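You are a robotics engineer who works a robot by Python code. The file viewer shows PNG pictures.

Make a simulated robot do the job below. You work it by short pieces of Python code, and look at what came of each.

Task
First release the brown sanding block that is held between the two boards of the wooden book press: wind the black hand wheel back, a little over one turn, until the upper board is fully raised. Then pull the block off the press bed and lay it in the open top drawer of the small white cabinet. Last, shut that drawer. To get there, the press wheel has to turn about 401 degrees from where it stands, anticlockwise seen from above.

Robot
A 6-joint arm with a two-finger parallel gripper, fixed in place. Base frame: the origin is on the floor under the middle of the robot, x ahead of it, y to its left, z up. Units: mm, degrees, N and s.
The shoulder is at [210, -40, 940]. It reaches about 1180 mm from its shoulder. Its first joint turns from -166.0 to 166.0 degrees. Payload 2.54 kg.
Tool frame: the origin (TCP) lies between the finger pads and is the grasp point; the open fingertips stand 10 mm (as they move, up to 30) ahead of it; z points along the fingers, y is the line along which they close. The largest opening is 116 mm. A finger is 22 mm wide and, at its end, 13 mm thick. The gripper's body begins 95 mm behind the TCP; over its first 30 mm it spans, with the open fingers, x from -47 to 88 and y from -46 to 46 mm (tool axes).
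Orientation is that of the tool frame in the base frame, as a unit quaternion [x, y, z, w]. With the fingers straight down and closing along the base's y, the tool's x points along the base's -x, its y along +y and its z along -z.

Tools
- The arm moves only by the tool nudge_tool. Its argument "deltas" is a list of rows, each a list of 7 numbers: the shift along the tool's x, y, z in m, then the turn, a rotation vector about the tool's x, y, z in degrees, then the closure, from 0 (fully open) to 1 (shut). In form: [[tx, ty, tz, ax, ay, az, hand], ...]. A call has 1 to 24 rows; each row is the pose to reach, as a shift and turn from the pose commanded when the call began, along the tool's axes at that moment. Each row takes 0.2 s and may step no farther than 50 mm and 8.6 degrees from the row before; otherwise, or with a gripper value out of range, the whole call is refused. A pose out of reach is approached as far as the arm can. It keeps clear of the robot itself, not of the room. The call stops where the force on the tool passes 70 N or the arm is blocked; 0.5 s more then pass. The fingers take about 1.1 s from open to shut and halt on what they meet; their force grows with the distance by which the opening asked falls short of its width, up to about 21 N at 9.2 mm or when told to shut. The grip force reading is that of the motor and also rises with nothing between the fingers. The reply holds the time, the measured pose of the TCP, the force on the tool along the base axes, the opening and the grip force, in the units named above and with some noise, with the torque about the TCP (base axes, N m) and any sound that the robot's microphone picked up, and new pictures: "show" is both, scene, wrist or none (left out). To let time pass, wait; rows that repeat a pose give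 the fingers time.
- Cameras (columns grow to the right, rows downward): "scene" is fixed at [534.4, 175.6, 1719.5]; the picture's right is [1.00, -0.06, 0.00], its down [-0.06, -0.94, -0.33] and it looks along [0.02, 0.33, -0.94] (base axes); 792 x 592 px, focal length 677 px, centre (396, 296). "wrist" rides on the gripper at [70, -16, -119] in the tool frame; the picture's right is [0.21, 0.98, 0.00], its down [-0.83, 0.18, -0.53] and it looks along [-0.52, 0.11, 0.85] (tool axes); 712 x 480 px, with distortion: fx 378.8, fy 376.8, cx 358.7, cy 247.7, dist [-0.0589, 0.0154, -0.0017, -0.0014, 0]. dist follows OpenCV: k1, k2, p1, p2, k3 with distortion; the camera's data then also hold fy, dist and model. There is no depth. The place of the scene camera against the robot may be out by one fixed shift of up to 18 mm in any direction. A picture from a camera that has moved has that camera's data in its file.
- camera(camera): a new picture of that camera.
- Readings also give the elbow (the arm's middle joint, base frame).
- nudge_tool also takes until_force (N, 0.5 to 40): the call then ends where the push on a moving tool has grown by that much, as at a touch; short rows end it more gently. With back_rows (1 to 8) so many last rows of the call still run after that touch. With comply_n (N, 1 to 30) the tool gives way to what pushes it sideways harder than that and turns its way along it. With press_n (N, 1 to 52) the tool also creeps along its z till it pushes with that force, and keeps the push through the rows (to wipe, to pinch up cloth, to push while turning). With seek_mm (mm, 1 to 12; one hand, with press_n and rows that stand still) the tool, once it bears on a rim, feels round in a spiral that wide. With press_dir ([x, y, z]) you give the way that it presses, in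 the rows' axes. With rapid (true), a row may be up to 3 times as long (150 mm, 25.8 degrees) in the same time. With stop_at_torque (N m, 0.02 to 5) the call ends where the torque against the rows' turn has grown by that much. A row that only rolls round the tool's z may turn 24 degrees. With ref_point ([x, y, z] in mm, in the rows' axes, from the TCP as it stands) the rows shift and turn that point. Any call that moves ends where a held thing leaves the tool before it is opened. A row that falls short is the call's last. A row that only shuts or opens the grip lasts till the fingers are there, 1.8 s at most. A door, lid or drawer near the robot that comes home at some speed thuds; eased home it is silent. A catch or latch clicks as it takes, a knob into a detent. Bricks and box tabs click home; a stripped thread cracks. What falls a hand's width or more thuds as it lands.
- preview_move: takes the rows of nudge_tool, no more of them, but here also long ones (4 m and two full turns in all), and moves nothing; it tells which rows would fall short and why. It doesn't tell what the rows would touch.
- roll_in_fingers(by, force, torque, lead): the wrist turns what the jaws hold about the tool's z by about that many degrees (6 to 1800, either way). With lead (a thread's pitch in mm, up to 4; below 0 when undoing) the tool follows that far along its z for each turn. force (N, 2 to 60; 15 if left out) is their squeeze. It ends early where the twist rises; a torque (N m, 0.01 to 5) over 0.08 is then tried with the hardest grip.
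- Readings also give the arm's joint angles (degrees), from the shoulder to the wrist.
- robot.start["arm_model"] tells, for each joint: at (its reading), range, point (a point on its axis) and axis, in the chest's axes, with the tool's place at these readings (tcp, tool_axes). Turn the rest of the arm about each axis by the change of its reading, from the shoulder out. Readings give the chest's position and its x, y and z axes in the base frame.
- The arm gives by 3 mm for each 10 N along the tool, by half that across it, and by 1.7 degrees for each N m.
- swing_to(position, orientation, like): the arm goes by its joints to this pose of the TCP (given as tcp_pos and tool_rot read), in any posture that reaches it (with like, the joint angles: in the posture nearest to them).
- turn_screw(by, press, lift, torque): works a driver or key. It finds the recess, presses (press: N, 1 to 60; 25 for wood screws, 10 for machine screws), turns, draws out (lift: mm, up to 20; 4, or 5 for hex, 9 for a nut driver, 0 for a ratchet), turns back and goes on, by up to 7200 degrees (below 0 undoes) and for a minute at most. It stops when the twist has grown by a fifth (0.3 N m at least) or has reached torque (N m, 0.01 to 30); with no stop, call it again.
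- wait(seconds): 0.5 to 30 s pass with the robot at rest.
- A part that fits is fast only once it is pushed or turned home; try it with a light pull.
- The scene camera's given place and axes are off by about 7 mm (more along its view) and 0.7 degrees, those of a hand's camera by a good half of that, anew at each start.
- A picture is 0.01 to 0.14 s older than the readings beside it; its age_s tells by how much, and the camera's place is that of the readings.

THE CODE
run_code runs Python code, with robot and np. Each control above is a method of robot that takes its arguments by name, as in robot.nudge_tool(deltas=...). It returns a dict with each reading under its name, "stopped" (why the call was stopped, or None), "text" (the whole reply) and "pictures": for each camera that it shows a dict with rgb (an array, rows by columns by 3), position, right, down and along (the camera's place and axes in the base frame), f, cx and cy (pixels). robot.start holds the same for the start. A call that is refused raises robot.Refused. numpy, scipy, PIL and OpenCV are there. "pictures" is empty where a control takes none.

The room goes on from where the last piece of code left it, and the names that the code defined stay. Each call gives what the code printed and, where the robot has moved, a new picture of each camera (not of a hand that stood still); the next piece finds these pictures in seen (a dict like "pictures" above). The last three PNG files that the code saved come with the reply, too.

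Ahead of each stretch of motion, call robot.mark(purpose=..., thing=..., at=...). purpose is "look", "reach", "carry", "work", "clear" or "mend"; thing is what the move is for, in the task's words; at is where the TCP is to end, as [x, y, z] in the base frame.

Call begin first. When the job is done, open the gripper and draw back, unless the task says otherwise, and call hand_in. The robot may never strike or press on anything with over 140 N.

Request:
begin()

```text
The code runs in /workdir/runs/start0.
clock: 0.0
tcp_pos: [275.7, 340.5, 1192.7]
tool_rot: [0.0, 1.0, 0.0, 0.0]
ft_force: [-0.4, -0.2, 0.0]
ft_torque: [0.01, -0.01, -0.02]
opening: 116.1
grip_force: 0.0
joint angles: [-80.2, -13.5, 0.0, 80.3, 0.0, 90.0, 80.2]
elbow: [192.4, -141.6, 1369.7]
chest position: [210.1, -0.5, 938.9]
chest axes: [[1.0, 0.0, -0.0005], [0.0, 1.0, -0.0003], [0.0005, 0.0003, 1.0]]
at 0 s; pictures: scene, wrist
```

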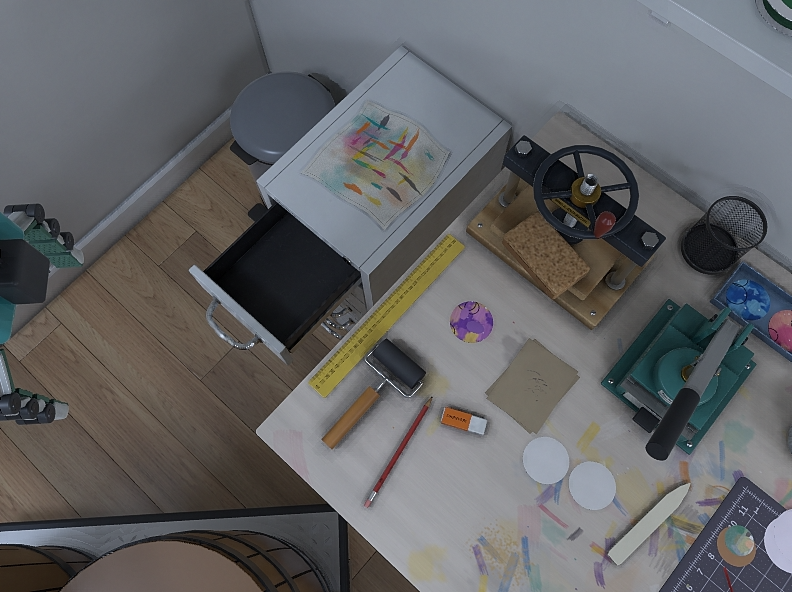

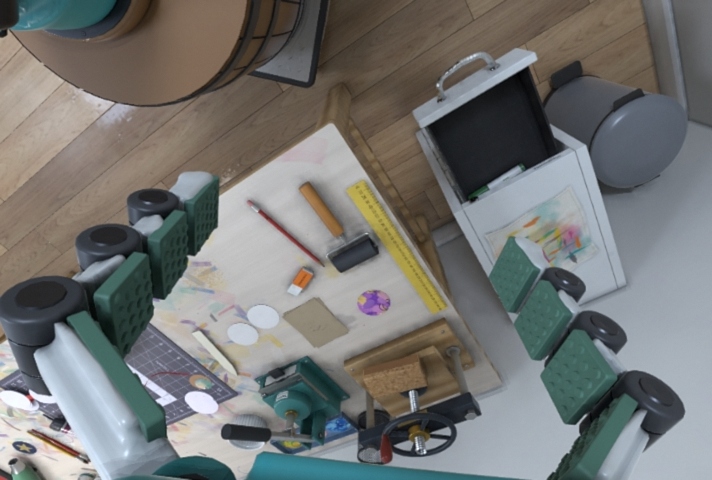

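```python
import numpy as np, cv2
from PIL import Image
print(robot.start.keys())
for k,v in robot.start.items():
    if k!='pictures': print(k,v)
for c,p in robot.start['pictures'].items():
    print(c,{k:v for k,v in p.items() if k!='rgb'})
S0=robot.start['pictures']['scene']; W0=robot.start['pictures']['wrist']
def crop(p,x0,y0,x1,y1,s,name,g=1.0):
    im=p['rgb'][y0:y1,x0:x1]
    im=cv2.resize(im,None,fx=s,fy=s,interpolation=cv2.INTER_CUBIC)
    im=(255*(im/255.)**g).astype(np.uint8)
    Image.fromarray(im).save(name)
crop(S0,450,110,690,340,4,'a.png',0.7)
crop(W0,330,300,510,480,5,'b.png',0.7)
crop(S0,170,140,400,380,4,'c.png',0.7)
```

```text
dict_keys(['stopped', 'text', 'clock', 'tcp_pos', 'tool_rot', 'ft_force', 'ft_torque', 'opening', 'grip_force', 'joint angles', 'elbow', 'chest position', 'chest axes', 'pictures', 'arm_model'])
stopped None
text clock: 0.0
tcp_pos: [275.7, 340.5, 1192.7]
tool_rot: [0.0, 1.0, 0.0, 0.0]
ft_force: [-0.4, -0.2, 0.0]
ft_torque: [0.01, -0.01, -0.02]
opening: 116.1
grip_force: 0.0
joint angles: [-80.2, -13.5, 0.0, 80.3, 0.0, 90.0, 80.2]
elbow: [192.4, -141.6, 1369.7]
chest position: [210.1, -0.5, 938.9]
chest axes: [[1.0, 0.0, -0.0005], [0.0, 1.0, -0.0003], [0.0005, 0.0003, 1.0]]
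clock 0.0
tcp_pos [275.7, 340.5, 1192.7]
tool_rot [0.0, 1.0, 0.0, 0.0]
ft_force [-0.4, -0.2, 0.0]
ft_torque [0.01, -0.01, -0.02]
opening 116.1
grip_force 0.0
joint angles [-80.2, -13.5, 0.0, 80.3, 0.0, 90.0, 80.2]
elbow [192.4, -141.6, 1369.7]
chest position [210.1, -0.5, 938.9]
chest axes [[1.0, 0.0, -0.0005], [0.0, 1.0, -0.0003], [0.0005, 0.0003, 1.0]]
arm_model {'at': [-80.23, -13.46, 0.0, 80.33, 0.0, 89.99, 80.22], 'range': [[-164.0, 164.0], [-52.0, 84.0], [0.0, 0.0], [28.0, 167.0], [-164.0, 164.0], [-115.0, 115.0], [-172.0, 172.0]], 'point': [[-0.4, -40.3, -159.2], [-0.4, -40.3, 0.8], [-5.8, -71.0, 130.7], [-18.2, -142.6, 433.7], [47.8, 241.0, 500.2], [64.8, 339.5, 500.2], [64.8, 339.5, 435.2]], 'axis': [[0.0005, 0.0003, -1.0], [0.0, 0.0, 0.0], [0.0, 0.0, 0.0], [0.0, 0.0, 0.0], [0.1697, 0.9855, 0.0004], [-0.9855, 0.1697, -0.0004], [0.0005, 0.0005, -1.0]], 'slides': [False, False, False, False, False, False, False], 'tcp': [64.9, 339.6, 255.2], 'tool_axes': [[-1.0, -0.0001, -0.0005], [-0.0001, 1.0, 0.0005], [0.0005, 0.0005, -1.0]]}
scene {'position': array([ 534.4,  175.6, 1719.5]), 'right': array([ 0.9982, -0.0604,  0.    ]), 'down': array([-0.0571, -0.9432, -0.3272]), 'along': array([ 0.0198,  0.3266, -0.945 ]), 'f': 676.7, 'cx': 396.0, 'cy': 296.0, 'age_s': 0.054}
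wrist {'position': array([ 206.2,  325.2, 1312.2]), 'right': array([-2.153e-01,  9.766e-01,  2.000e-04]), 'down': array([0.8258, 0.1819, 0.5339]), 'along': array([ 0.5213,  0.115 , -0.8456]), 'f': 378.8, 'cx': 358.7, 'cy': 247.7, 'fy': 376.8, 'dist': array([-0.0589,  0.0154, -0.0017, -0.0014,  0.    ]), 'model': 'radial', 'age_s': 0.049}
at 0 s; pictures: a.png, b.png, c.png
```

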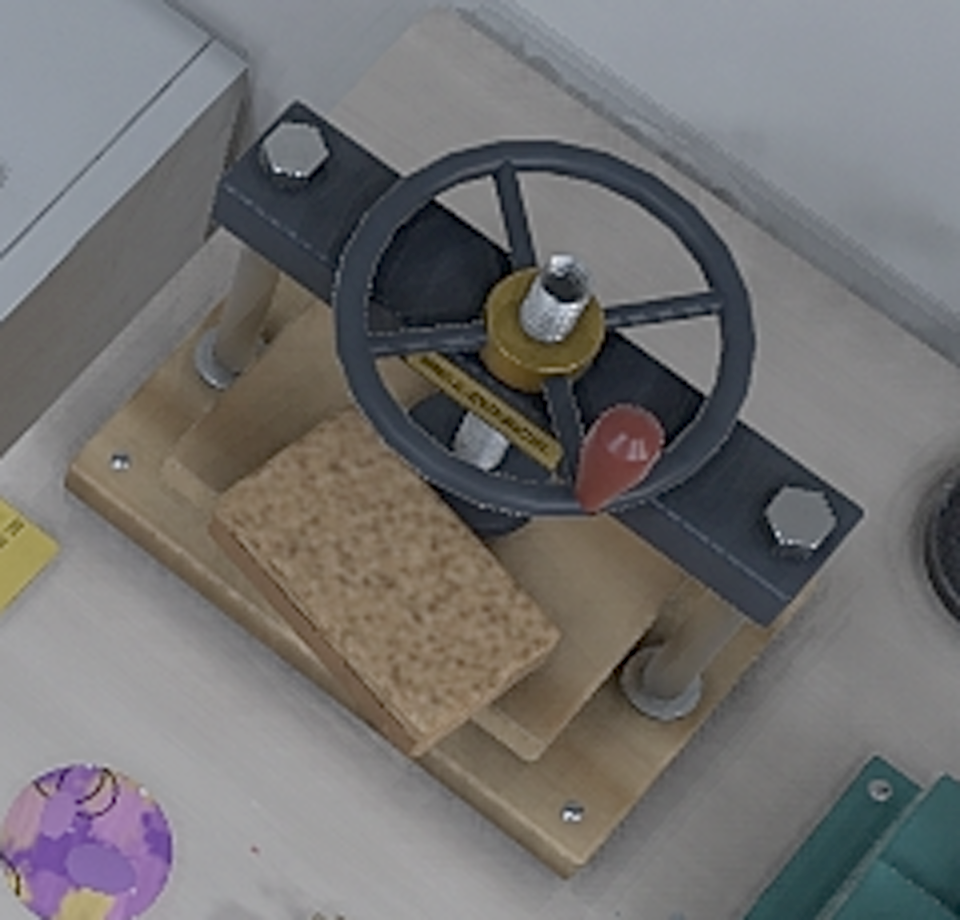

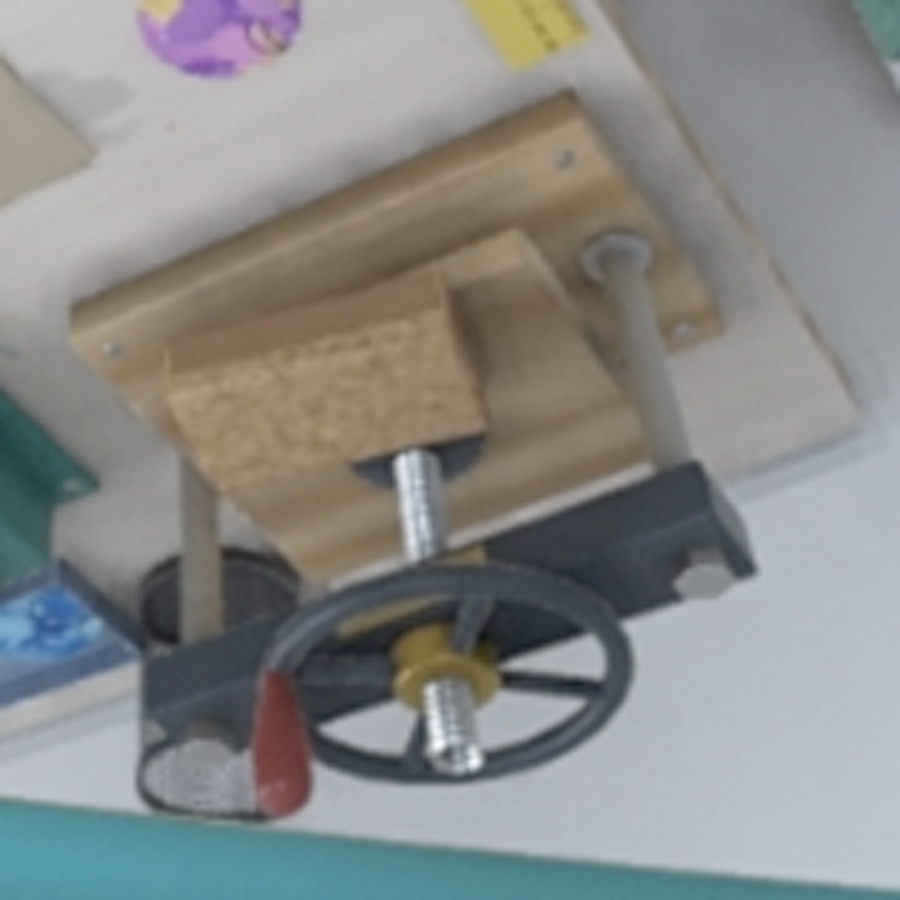

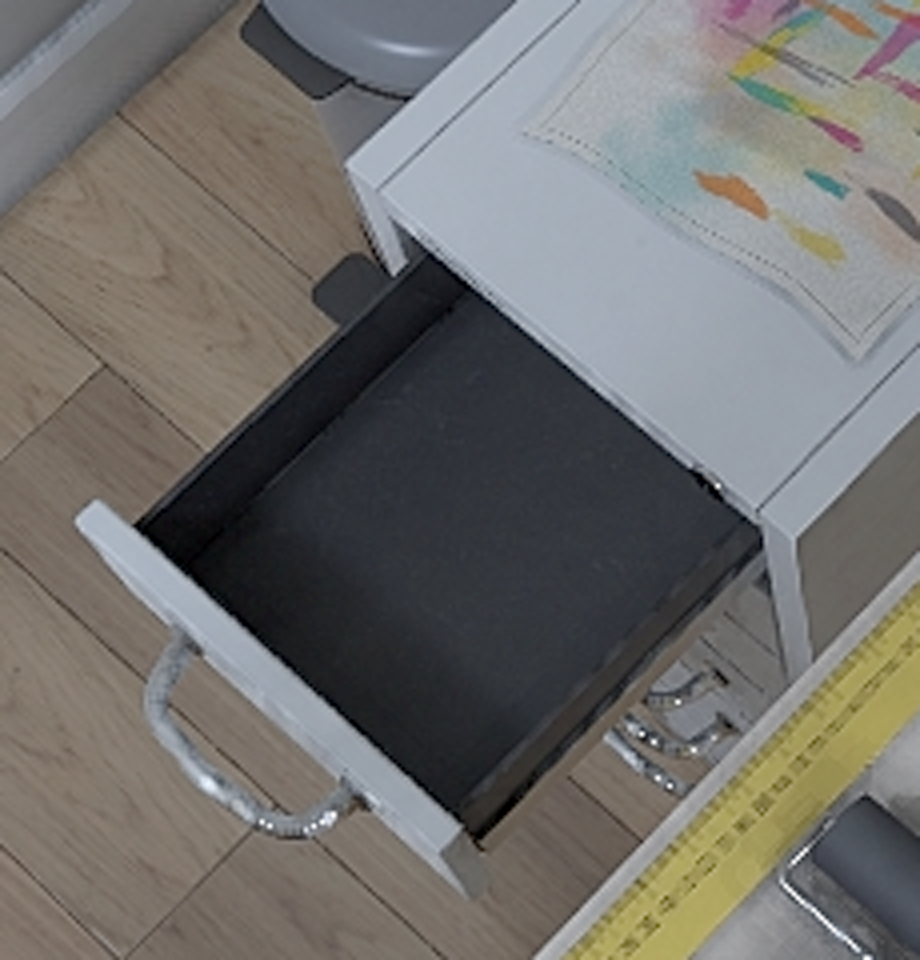

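```python
def ray(p,u,v):
    if 'dist' in p:
        K=np.array([[p['f'],0,p['cx']],[0,p['fy'],p['cy']],[0,0,1]])
        x,y=cv2.undistortPoints(np.array([[[u,v]]],float),K,np.array(p['dist']))[0,0]
    else:
        x=(u-p['cx'])/p['f']; y=(v-p['cy'])/p['f']
    d=x*np.array(p['right'])+y*np.array(p['down'])+np.array(p['along'])
    return np.array(p['position'],float), d/np.linalg.norm(d)
def tri(*obs):
    A=np.zeros((3,3));b=np.zeros(3);rs=[]
    for p,u,v in obs:
        o,d=ray(p,u,v);M=np.eye(3)-np.outer(d,d);A+=M;b+=M@o;rs.append((o,d))
    X=np.linalg.solve(A,b)
    e=[np.linalg.norm(np.cross(X-o,d)) for o,d in rs]
    return X.round(1),np.round(e,1)
def onz(p,u,v,z):
    o,d=ray(p,u,v);return (o+d*(z-o[2])/d[2]).round(1)
def proj(p,X):
    X=np.atleast_2d(np.array(X,float))-p['position']
    c=np.stack([X@p['right'],X@p['down'],X@p['along']],1)
    if 'dist' in p:
        K=np.array([[p['f'],0,p['cx']],[0,p['fy'],p['cy']],[0,0,1]])
        return cv2.projectPoints(c,np.zeros(3),np.zeros(3),K,np.array(p['dist']))[0][:,0]
    return np.stack([c[:,0]/c[:,2]*p['f']+p['cx'],c[:,1]/c[:,2]*p['f']+p['cy']],1)
a=lambda x,y:(S0,450+(x+.5)/4-.5,110+(y+.5)/4-.5)
b=lambda x,y:(W0,330+(x+.5)/5-.5,300+(y+.5)/5-.5)
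pts={'screwL':((120,461),(563,158)),'screwR':((572,812),(111,348)),
'boltL':((295,150),(703,580)),'boltR':((800,517),(205,750)),
'spindle top':((567,278),(457,755)),'knob top':((630,435),(283,800)),'knob base':((590,505),(277,675)),
'bed corner L top':((68,470),(578,110)),'bed corner R top':((580,865),(75,335)),
'board corner L top':((172,455),(530,262)),
'block L top front':((215,510),(445,310)),'block R top front':((425,738),(168,398)),
'block L top back':((345,412),(485,430)),'block R top back':((560,635),(222,492)),
'block L bottom':((212,535),(440,272)),'block R bottom':((412,755),(168,345)),
'postL base':((228,358),(615,258)),'disc':((100,855),(220,10)),'ruler':((58,547),(517,72))}
for k,(s,w) in pts.items(): print(k,*tri(a(*s),b(*w)))
print('table corner',*tri((S0,256,431),(W0,332,123)))
print('cab',*tri((S0,257,180),(W0,586,146)),*tri((S0,369,274),(W0,455,215)),*tri((S0,404,45),(W0,626,285)))
print('drawer front',*tri((S0,191,268),(W0,536,55)),*tri((S0,283,352),(W0,416,119)))
crop(W0,400,30,640,300,4,'c.png',0.7)
crop(S0,480,190,620,320,7,'a.png',0.7)
```

```text
screwL [688.  601.9 781.7] [4.1 4.1]
screwR [838.2 453.6 778.4] [4.1 4.1]
boltL [733.3 641.2 932.1] [5.1 5.1]
boltR [877.3 500.8 929. ] [4.9 4.9]
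spindle top [805.  572.  962.4] [5.2 5.2]
knob top [808.3 508.8 982.6] [4.2 4.2]
knob base [808.9 508.  936.8] [2.7 2.7]
bed corner L top [669.  602.8 774.1] [4.1 4.1]
bed corner R top [840.4 436.9 771.9] [2.6 2.6]
board corner L top [699.5 583.  827.9] [3. 3.]
block L top front [708.1 550.3 849.7] [3.7 3.7]
block R top front [767.7 460.3 857.1] [2.8 2.8]
block L top back [755.2 579.3 862.3] [3.7 3.7]
block R top back [818.9 494.  856.9] [3.4 3.4]
block L bottom [710.  550.7 829.3] [2.6 2.6]
block R bottom [769.1 461.8 831.5] [3.9 3.9]
postL base [733.  639.8 786.3] [4.6 4.6]
disc [669.4 458.8 748.6] [1.9 1.9]
ruler [663.6 576.8 763.6] [3. 3.]
table corner [346.8 317.9 763.7] [0.5 0.5]
cab [318.1 792.6 619.6] [2.3 2.3] [513.  597.8 618.7] [1.4 1.4] [ 606.9 1083.4  607.5] [3.8 3.8]
drawer front [196.7 637.6 596.4] [0.9 0.9] [354.6 475.5 571.9] [5.4 5.4]
at 0 s; pictures: c.png, a.png
```

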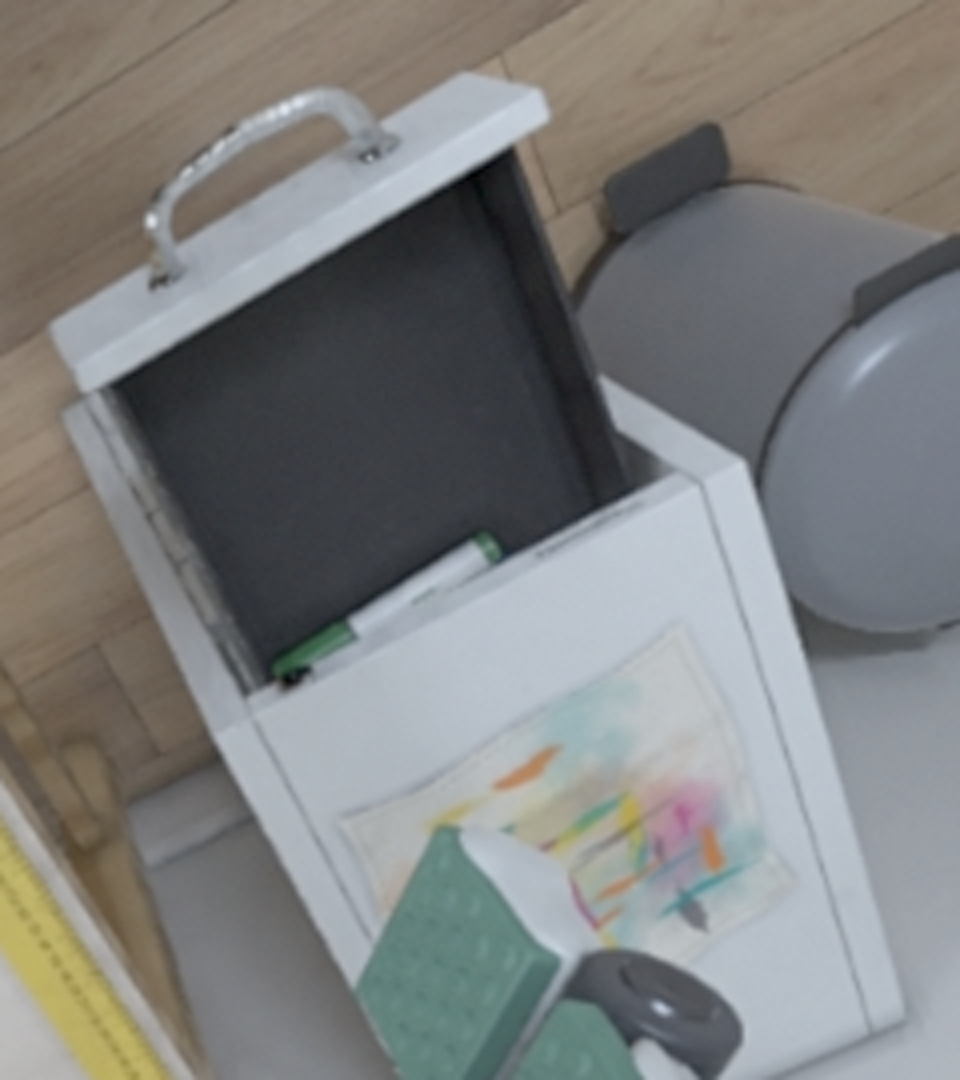

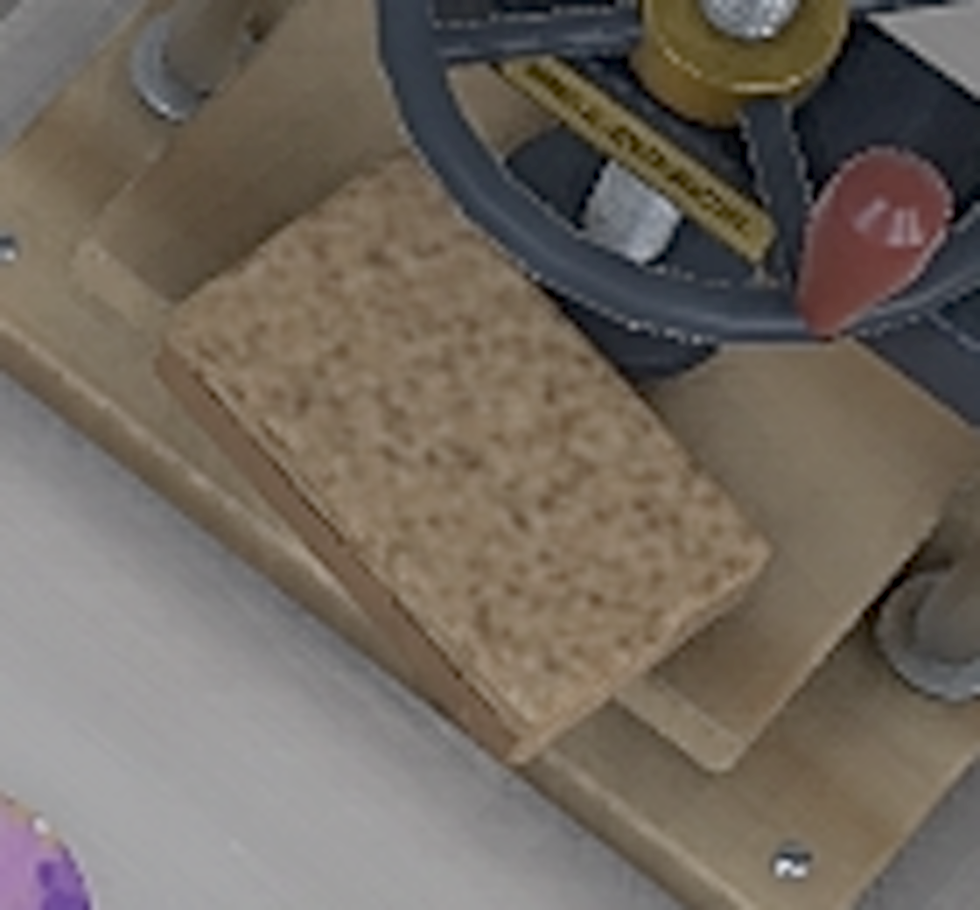

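```python
from scipy.spatial.transform import Rotation as Rot, Slerp
cmd={'p':np.array(robot.start['tcp_pos'],float),'R':Rot.from_quat(robot.start['tool_rot']),'h':0.0}
def ori(yaw,tilt,roll=0):
    # yaw: azimuth the fingers lean to; tilt from straight down
    return Rot.from_euler('z',yaw,degrees=True)*Rot.from_euler('y',-tilt,degrees=True)*Rot.from_quat([0,1,0,0])*Rot.from_euler('z',roll,degrees=True)
def torows(poses):
    Ri=cmd['R'].inv();rows=[]
    for p,R,h in poses:
        rows.append([*(Ri.apply(np.array(p,float)-cmd['p'])/1000),*(Ri*R).as_rotvec(degrees=True),float(h)])
    return [[float(x) for x in r] for r in rows]
def show(r):
    print({k:r.get(k) for k in ['stopped','clock','tcp_pos','tool_rot','ft_force','ft_torque','opening','grip_force','joint angles']})
last=None
def run(poses,**kw):
    global last
    r=robot.nudge_tool(deltas=torows(poses),**kw); last=r
    if r['stopped'] is None and not any(k in kw for k in ('comply_n','press_n')):
        cmd.update(p=np.array(poses[-1][0],float),R=poses[-1][1],h=poses[-1][2])
    else:
        cmd.update(p=np.array(r['tcp_pos'],float),R=Rot.from_quat(r['tool_rot']),h=poses[-1][2])
    print(r['text']); return r
def line(p,R=None,h=None,step=40,astep=7,n=None,ease=True):
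    R=cmd['R'] if R is None else R; h=cmd['h'] if h is None else h
    p=np.array(p,float);d=np.linalg.norm(p-cmd['p']);ang=np.degrees((cmd['R'].inv()*R).magnitude())
    if n is None: n=max(1,int(np.ceil(max(d/step,ang/astep)))+(1 if ease else 0))
    w=np.ones(n)
    if ease and n>2: w[0]=w[-1]=.5
    s=np.cumsum(w)/w.sum();s[-1]=1
    sl=Slerp([0,1],Rot.concatenate([cmd['R'],R]))
    return [(cmd['p']+(p-cmd['p'])*t,sl(t),cmd['h']+(h-cmd['h'])*t) for t in s]
print(ori(45,25).as_matrix().round(2))
C=np.array([805,572.])
for tilt in (10,15,20,25):
    ps=[([*(C+63*np.array([np.cos(t),np.sin(t)])),968],ori(45,tilt),0) for t in np.radians([-90,-45,0,45,90,180,225])]
    print(tilt,robot.preview_move(deltas=torows(ps))['text'])
print('disc foot',*tri(a(476,462),b(416,455)))
print('lever',*tri((S0,658,450),(W0,225,432)))
print('hub',*tri(a(543,322),b(447,680)))
```

```text
[[-0.64 -0.71  0.3 ]
 [-0.64  0.71  0.3 ]
 [-0.42  0.   -0.91]]
10 every row is in reach
15 every row is in reach
20 every row is in reach
25 every row is in reach
disc foot [805.9 570.  837.1] [2.6 2.6]
lever [827.3 238.8 958. ] [3. 3.]
hub [804.6 571.6 934.7] [4.9 4.9]
at 0 s; pictures: scene, wrist
```

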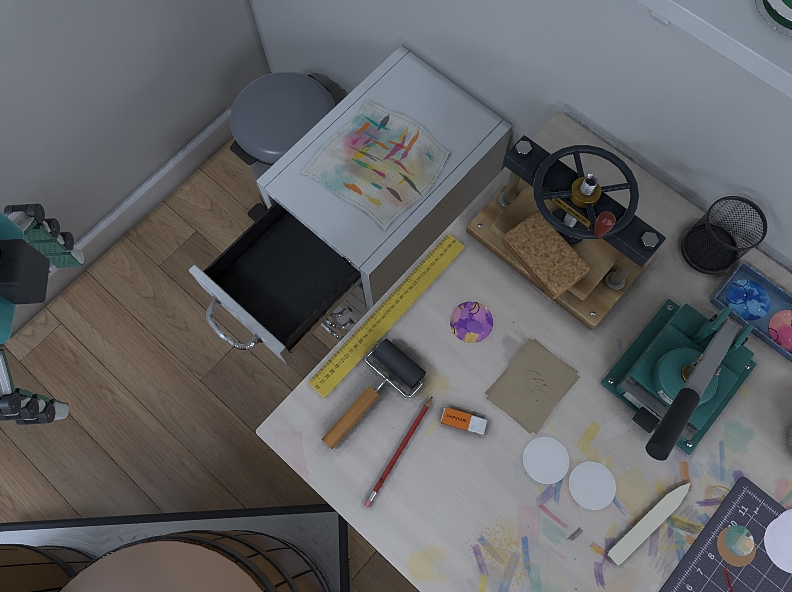

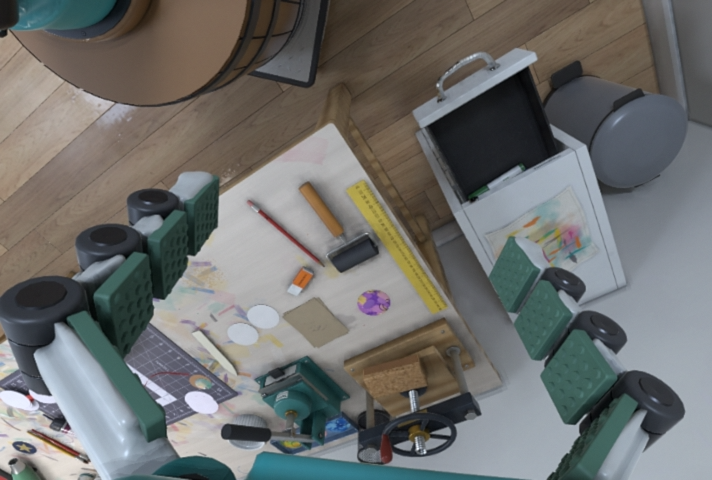

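```python
robot.mark(purpose="reach",thing="red knob of the black hand wheel",at=[808,508,968])
r=run(line([630,410,1050],ori(45,15),0.0),show='both')
W1=r['pictures']['wrist'];S1=r['pictures']['scene']
print(proj(W1,[[805,572,935],[760,520,830]]))
crop(W1,200,100,520,400,3,'a.png',0.8)
```

```text
clock: 3.5
tcp_pos: [630.2, 410.1, 1053.5]
tool_rot: [-0.38, 0.916, 0.049, 0.12]
ft_force: [-0.8, -0.6, -0.1]
ft_torque: [0.02, -0.02, 0.0]
opening: 116.1
grip_force: 0.0
joint angles: [-47.2, 8.6, 0.0, 103.0, -0.6, 75.1, 2.3]
elbow: [256.2, 7.9, 1382.0]
joints allow a turn about the tool's z of: [170.0, -170.0]
chest position: [210.4, -0.1, 938.9]
chest axes: [[1.0, 0.0, -0.0007], [0.0, 1.0, -0.0007], [0.0007, 0.0007, 1.0]]
[[308.34276022 312.43442436]
 [325.05602872 197.05514785]]
at 3 s; pictures: scene, wrist, a.png
```

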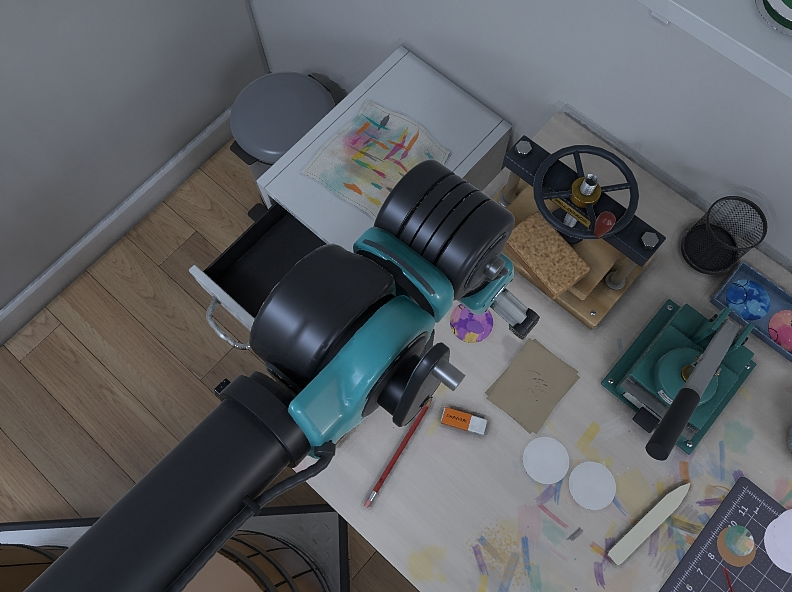

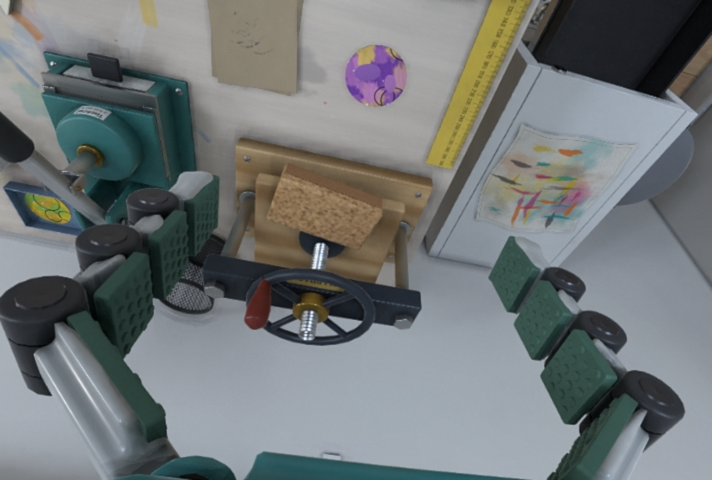

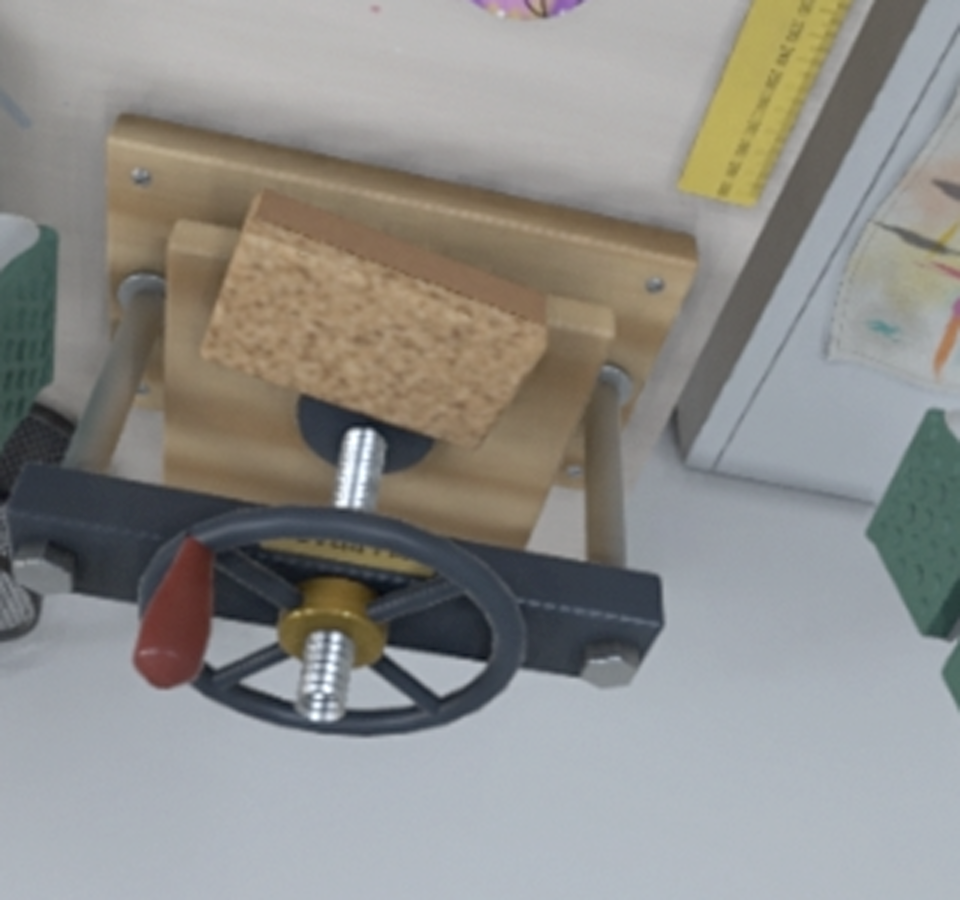

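```python
c=lambda x,y:(W1,200+(x+.5)/3-.5,100+(y+.5)/3-.5)
pts1={'screwL':(654,284),'screwR':(141,176),'boltL':(609,668),'boltR':(44,568),'spindle top':(320,708),'knob top':(165,668),'knob base':(197,543),
'bed corner L top':(696,265),'bed corner R top':(108,140),'board corner L top':(611,337),'block L top front':(547,326),'block R top front':(245,228),
'block L top back':(478,446),'block R top back':(201,356),'block L bottom':(546,294),'block R bottom':(263,193),'postL base':(606,385)}
for k,w1 in pts1.items():
    s,w=pts[k]
    print(k,'| 3:',*tri(a(*s),b(*w),c(*w1)),'| S+W1',*tri(a(*s),c(*w1)),'| W0+W1',*tri(b(*w),c(*w1)))
def cropr(p,x0,y0,x1,y1,s,name,g=1.0):
    im=p['rgb'][y0:y1,x0:x1]
    im=cv2.resize(im,None,fx=s,fy=s,interpolation=cv2.INTER_LANCZOS4)[::-1,::-1]
    im=(255*(im/255.)**g).astype(np.uint8)
    Image.fromarray(np.ascontiguousarray(im)).save(name)
cropr(W1,220,120,450,360,5,'a.png',0.9)
cropr(W0,335,310,495,470,7,'b.png',0.9)
```

```text
screwL | 3: [687.3 601.7 782.6] [3.9 4.3 0.7] | S+W1 [690.1 611.1 770.9] [0.4 0.4] | W0+W1 [684.9 597.4 785.7] [2.1 2.1]
screwR | 3: [837.2 454.5 778.5] [3.5 5.  2.5] | S+W1 [841.9 460.  769.5] [0.6 0.6] | W0+W1 [827.  449.9 788.2] [2.9 2.9]
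boltL | 3: [733.1 641.4 931. ] [5.4 5.  1.5] | S+W1 [736.4 652.1 922.7] [1.1 1.1] | W0+W1 [727.7 633.1 935. ] [0.6 0.6]
boltR | 3: [877.3 501.7 927. ] [4.9 5.4 2.5] | S+W1 [882.  508.  920.6] [1.6 1.6] | W0+W1 [854.4 490.5 940.7] [0.4 0.4]
spindle top | 3: [804.2 572.2 962.6] [4.9 5.6 1.3] | S+W1 [807.3 578.9 958.6] [1.2 1.2] | W0+W1 [793.  562.4 968.9] [1.4 1.4]
knob top | 3: [807.7 509.4 981.9] [4.  4.6 1.9] | S+W1 [810.9 514.9 977.6] [0.8 0.8] | W0+W1 [793.5 500.6 989.7] [0.5 0.5]
knob base | 3: [808.2 508.6 936.4] [2.5 3.2 1.9] | S+W1 [811.  513.  931.7] [0.2 0.2] | W0+W1 [797.4 502.3 943.6] [0.5 0.5]
bed corner L top | 3: [668.5 602.9 776.9] [2.8 5.4 2.7] | S+W1 [668.7 605.1 778.6] [0.4 0.4] | W0+W1 [667.3 600.2 778.6] [4. 4.]
bed corner R top | 3: [839.9 437.7 772.1] [1.8 3.5 2. ] | S+W1 [842.1 440.7 768. ] [0.1 0.1] | W0+W1 [834.4 435.5 777.4] [2.5 2.5]
board corner L top | 3: [698.5 582.8 828.5] [3.1 3.1 1. ] | S+W1 [701.3 590.6 818.5] [0.1 0.1] | W0+W1 [695.6 578.8 831.8] [1.1 1.1]
block L top front | 3: [707.  550.1 850.2] [3.7 3.8 1.3] | S+W1 [710.7 559.  838.4] [0.3 0.3] | W0+W1 [702.9 545.4 854.4] [1.4 1.4]
block R top front | 3: [766.6 460.7 857.1] [2.8 3.2 1.9] | S+W1 [770.7 465.9 847.8] [0.5 0.5] | W0+W1 [759.3 456.7 863.9] [1.4 1.4]
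block L top back | 3: [754.  579.2 862.4] [3.8 3.9 1.8] | S+W1 [758.1 587.8 852.4] [0.3 0.3] | W0+W1 [747.5 572.7 868.3] [1. 1.]
block R top back | 3: [817.8 494.5 856.9] [3.1 4.1 2.1] | S+W1 [821.8 500.  849.7] [0.3 0.3] | W0+W1 [806.8 488.5 866.1] [1.7 1.7]
block L bottom | 3: [708.5 550.5 830.7] [2.6 3.  1.6] | S+W1 [711.3 557.2 821.5] [0.5 0.5] | W0+W1 [704.4 546.7 835. ] [1.4 1.4]
block R bottom | 3: [767.6 462.6 832.4] [3.3 4.8 2.6] | S+W1 [772.  468.8 822.4] [0. 0.] | W0+W1 [759.6 458.2 840.2] [2.9 2.9]
postL base | 3: [731.2 639.2 787.3] [4.9 4.7 2.2] | S+W1 [736.2 653.  770.5] [0.2 0.2] | W0+W1 [725.  631.2 794.2] [1.3 1.3]
at 3 s; pictures: a.png, b.png
```

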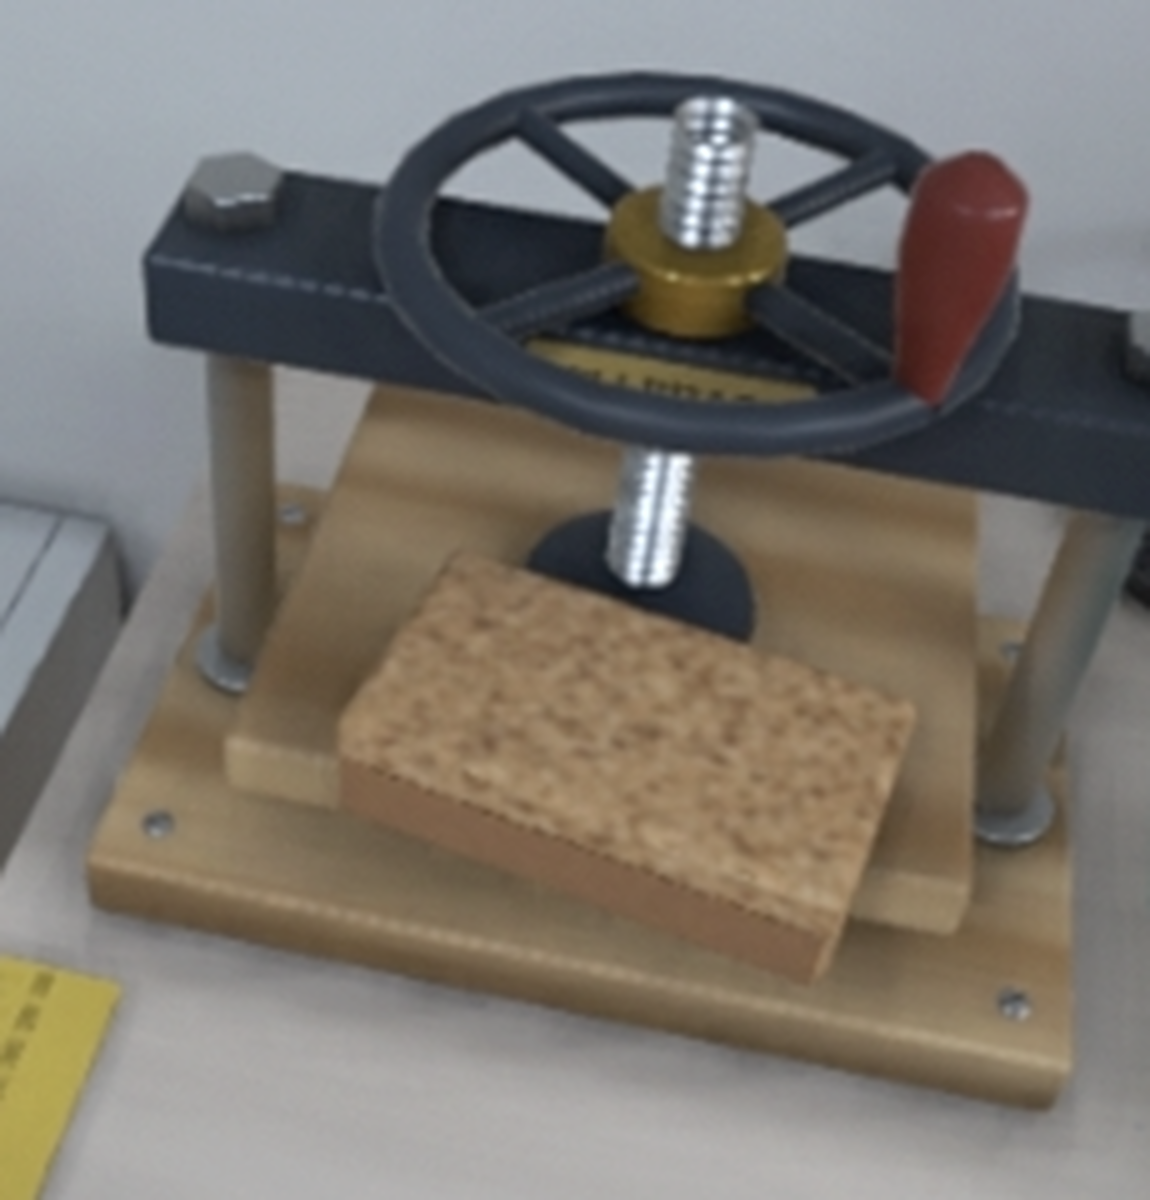

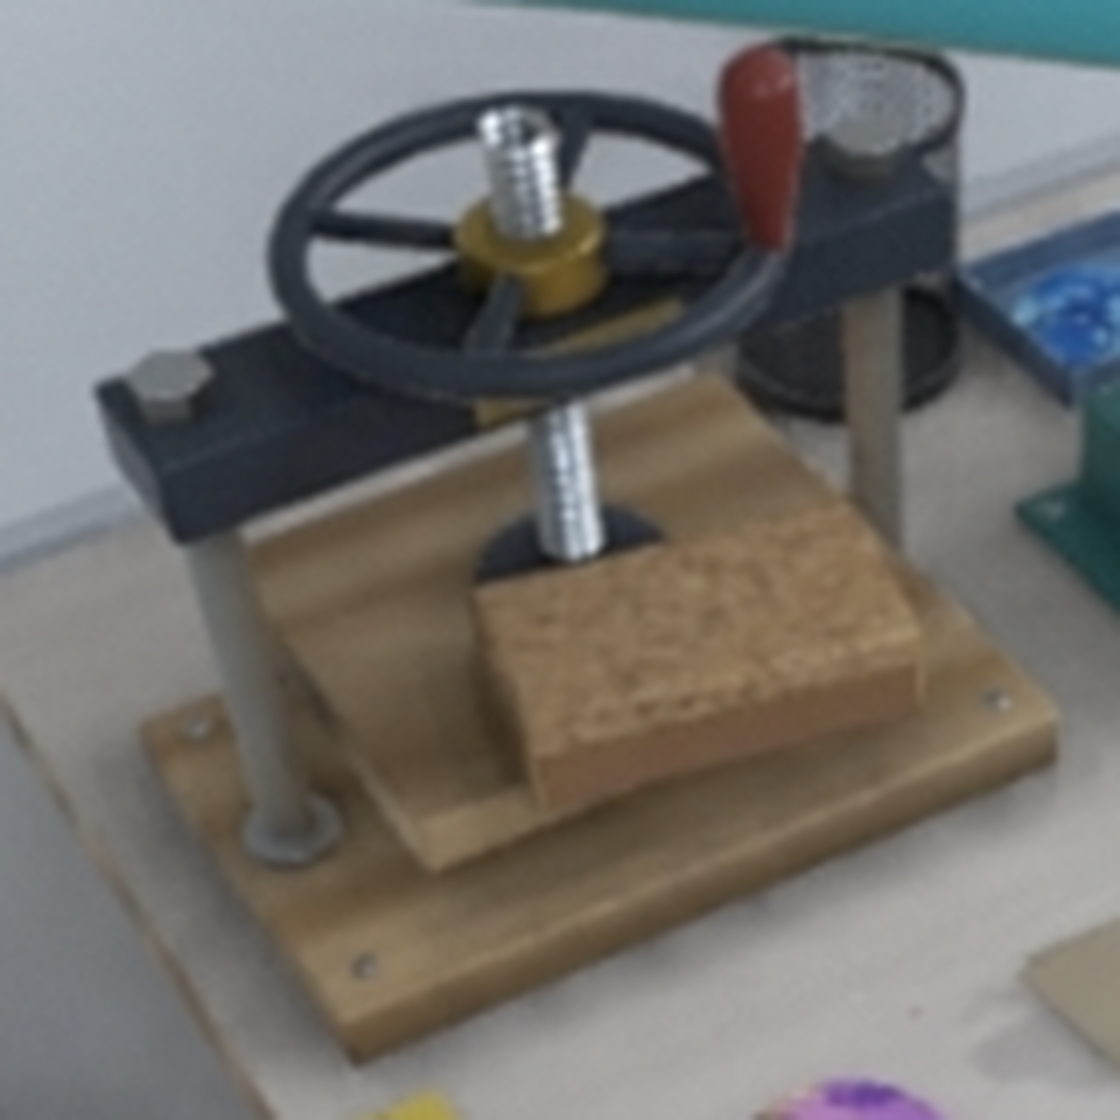

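```python
crop(S0,460,130,680,340,5,'a.png',0.7)
crop(W1,190,130,430,360,5,'b.png',0.9)
crop(W0,335,310,495,470,7,'c.png',0.9)
print({k:v for k,v in W1.items() if k!='rgb'})
```

```text
{'position': array([ 571.2,  329.8, 1149.8]), 'right': array([-0.8375,  0.5434, -0.0568]), 'down': array([0.3379, 0.5969, 0.7277]), 'along': array([ 0.4293,  0.5902, -0.6836]), 'f': 378.8, 'cx': 358.7, 'cy': 247.7, 'fy': 376.8, 'dist': array([-0.0589,  0.0154, -0.0017, -0.0014,  0.    ]), 'model': 'radial', 'age_s': 0.051}
at 3 s; pictures: a.png, b.png, c.png
```

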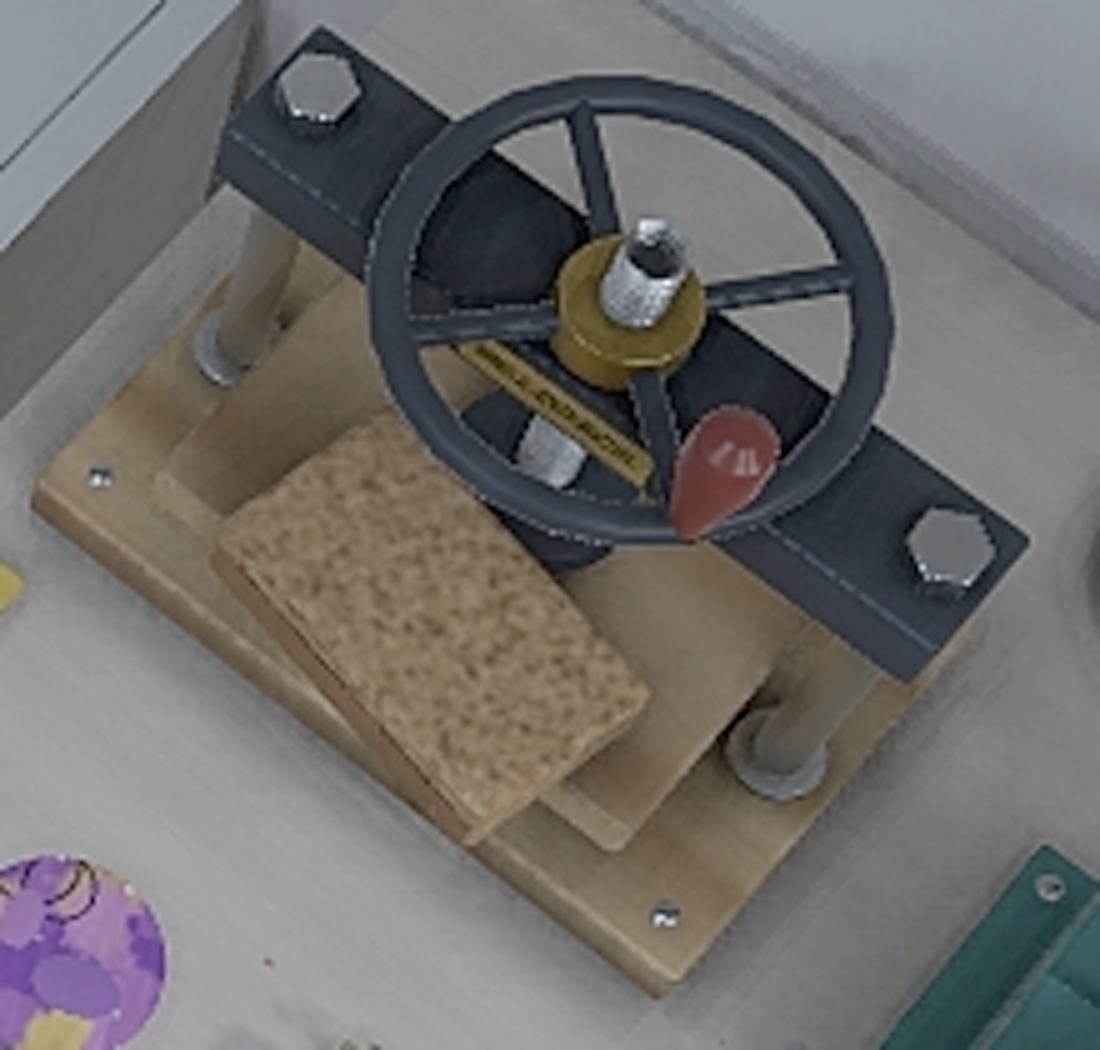

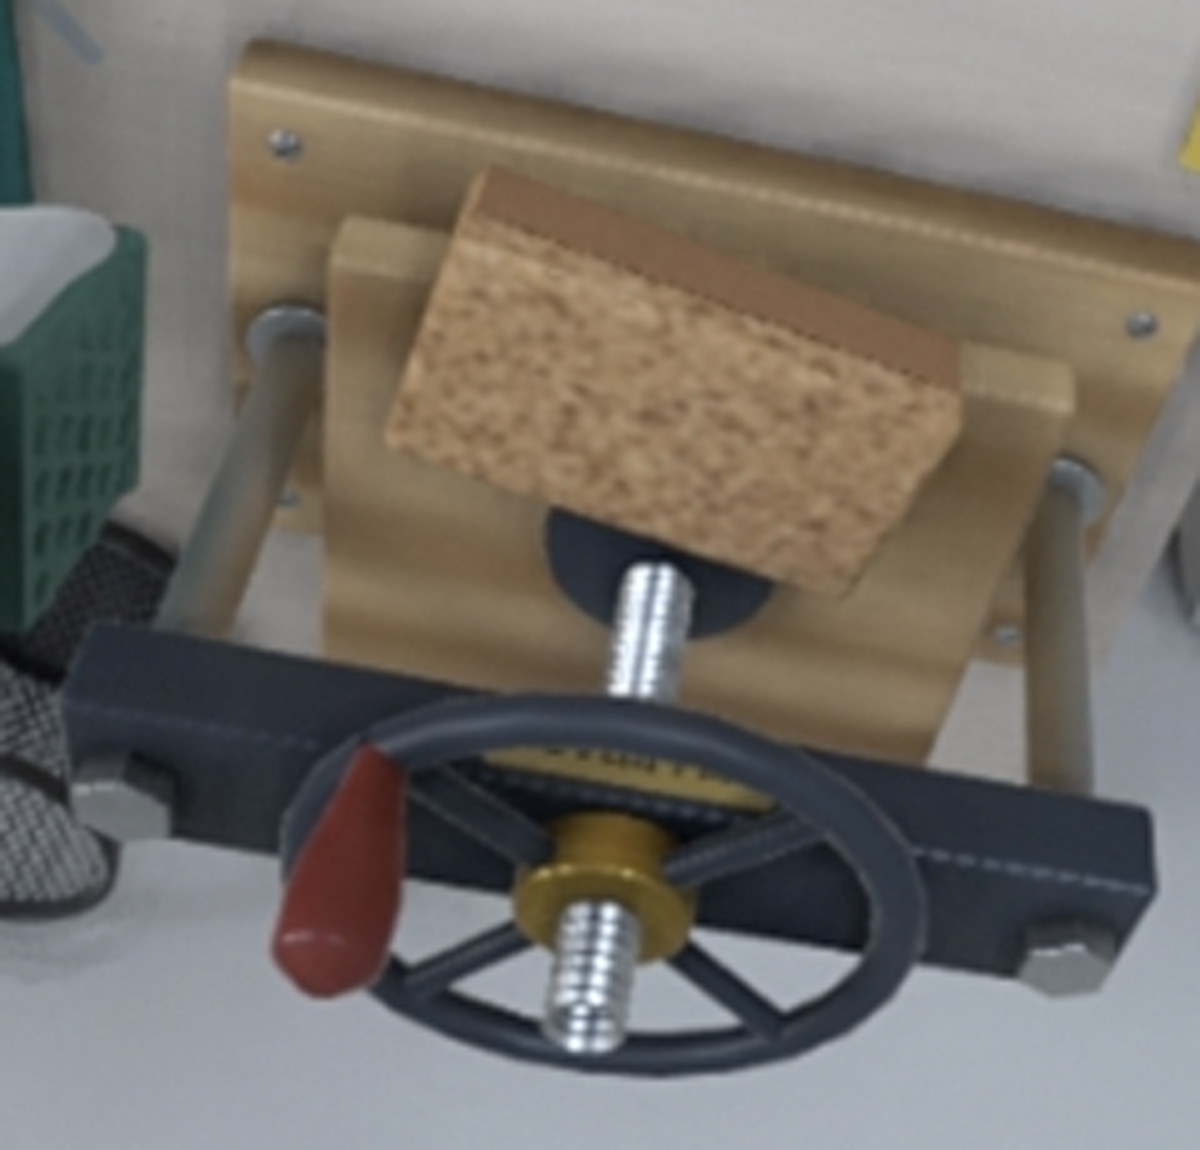

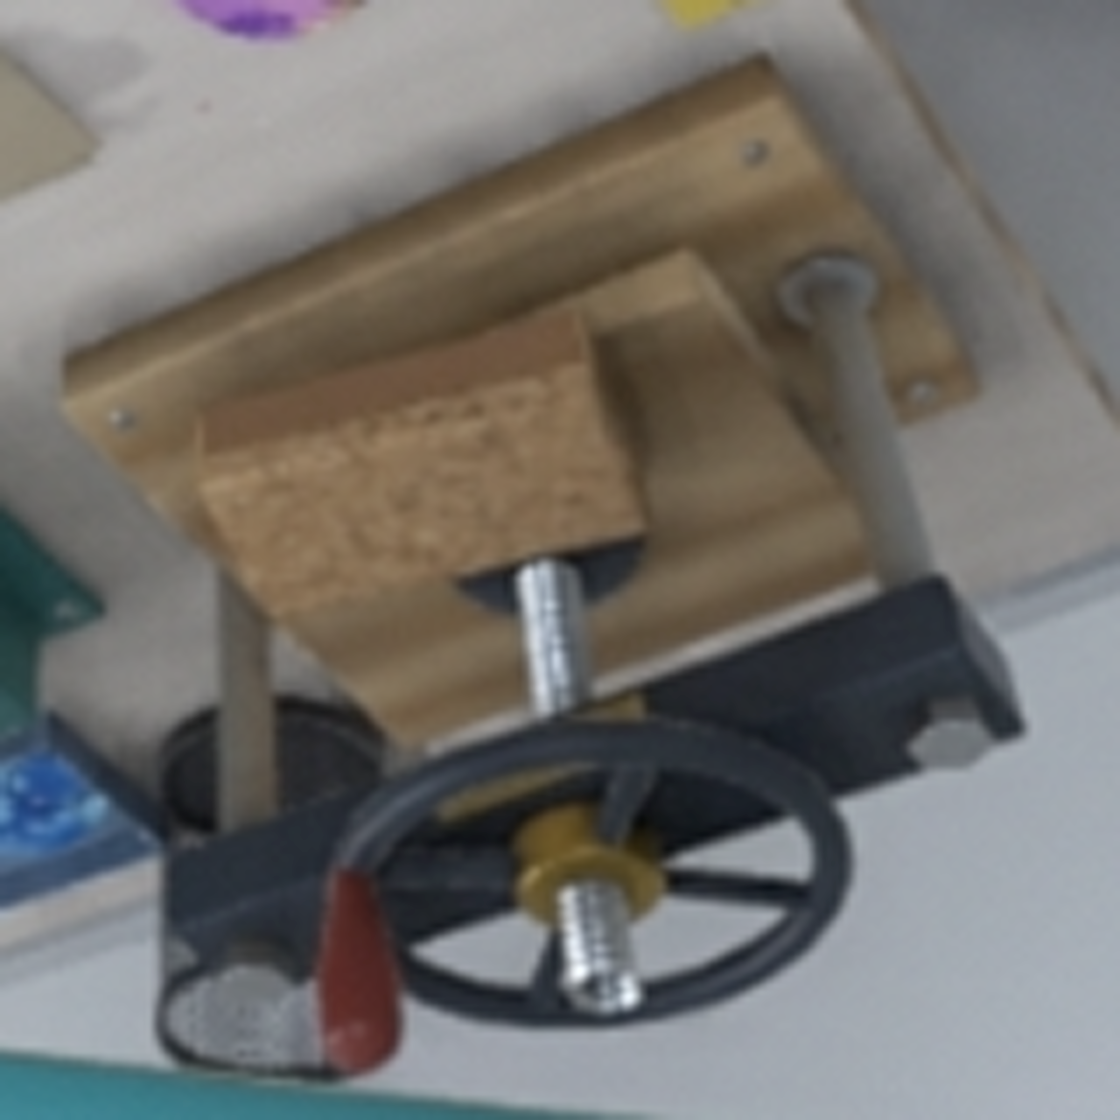

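```python
crop(S0,170,20,530,450,3,'a.png',0.8)
crop(W1,340,0,712,290,3,'b.png',0.9)
crop(W0,230,30,640,360,3,'c.png',0.9)
```

```text
at 3 s; pictures: a.png, b.png, c.png
```

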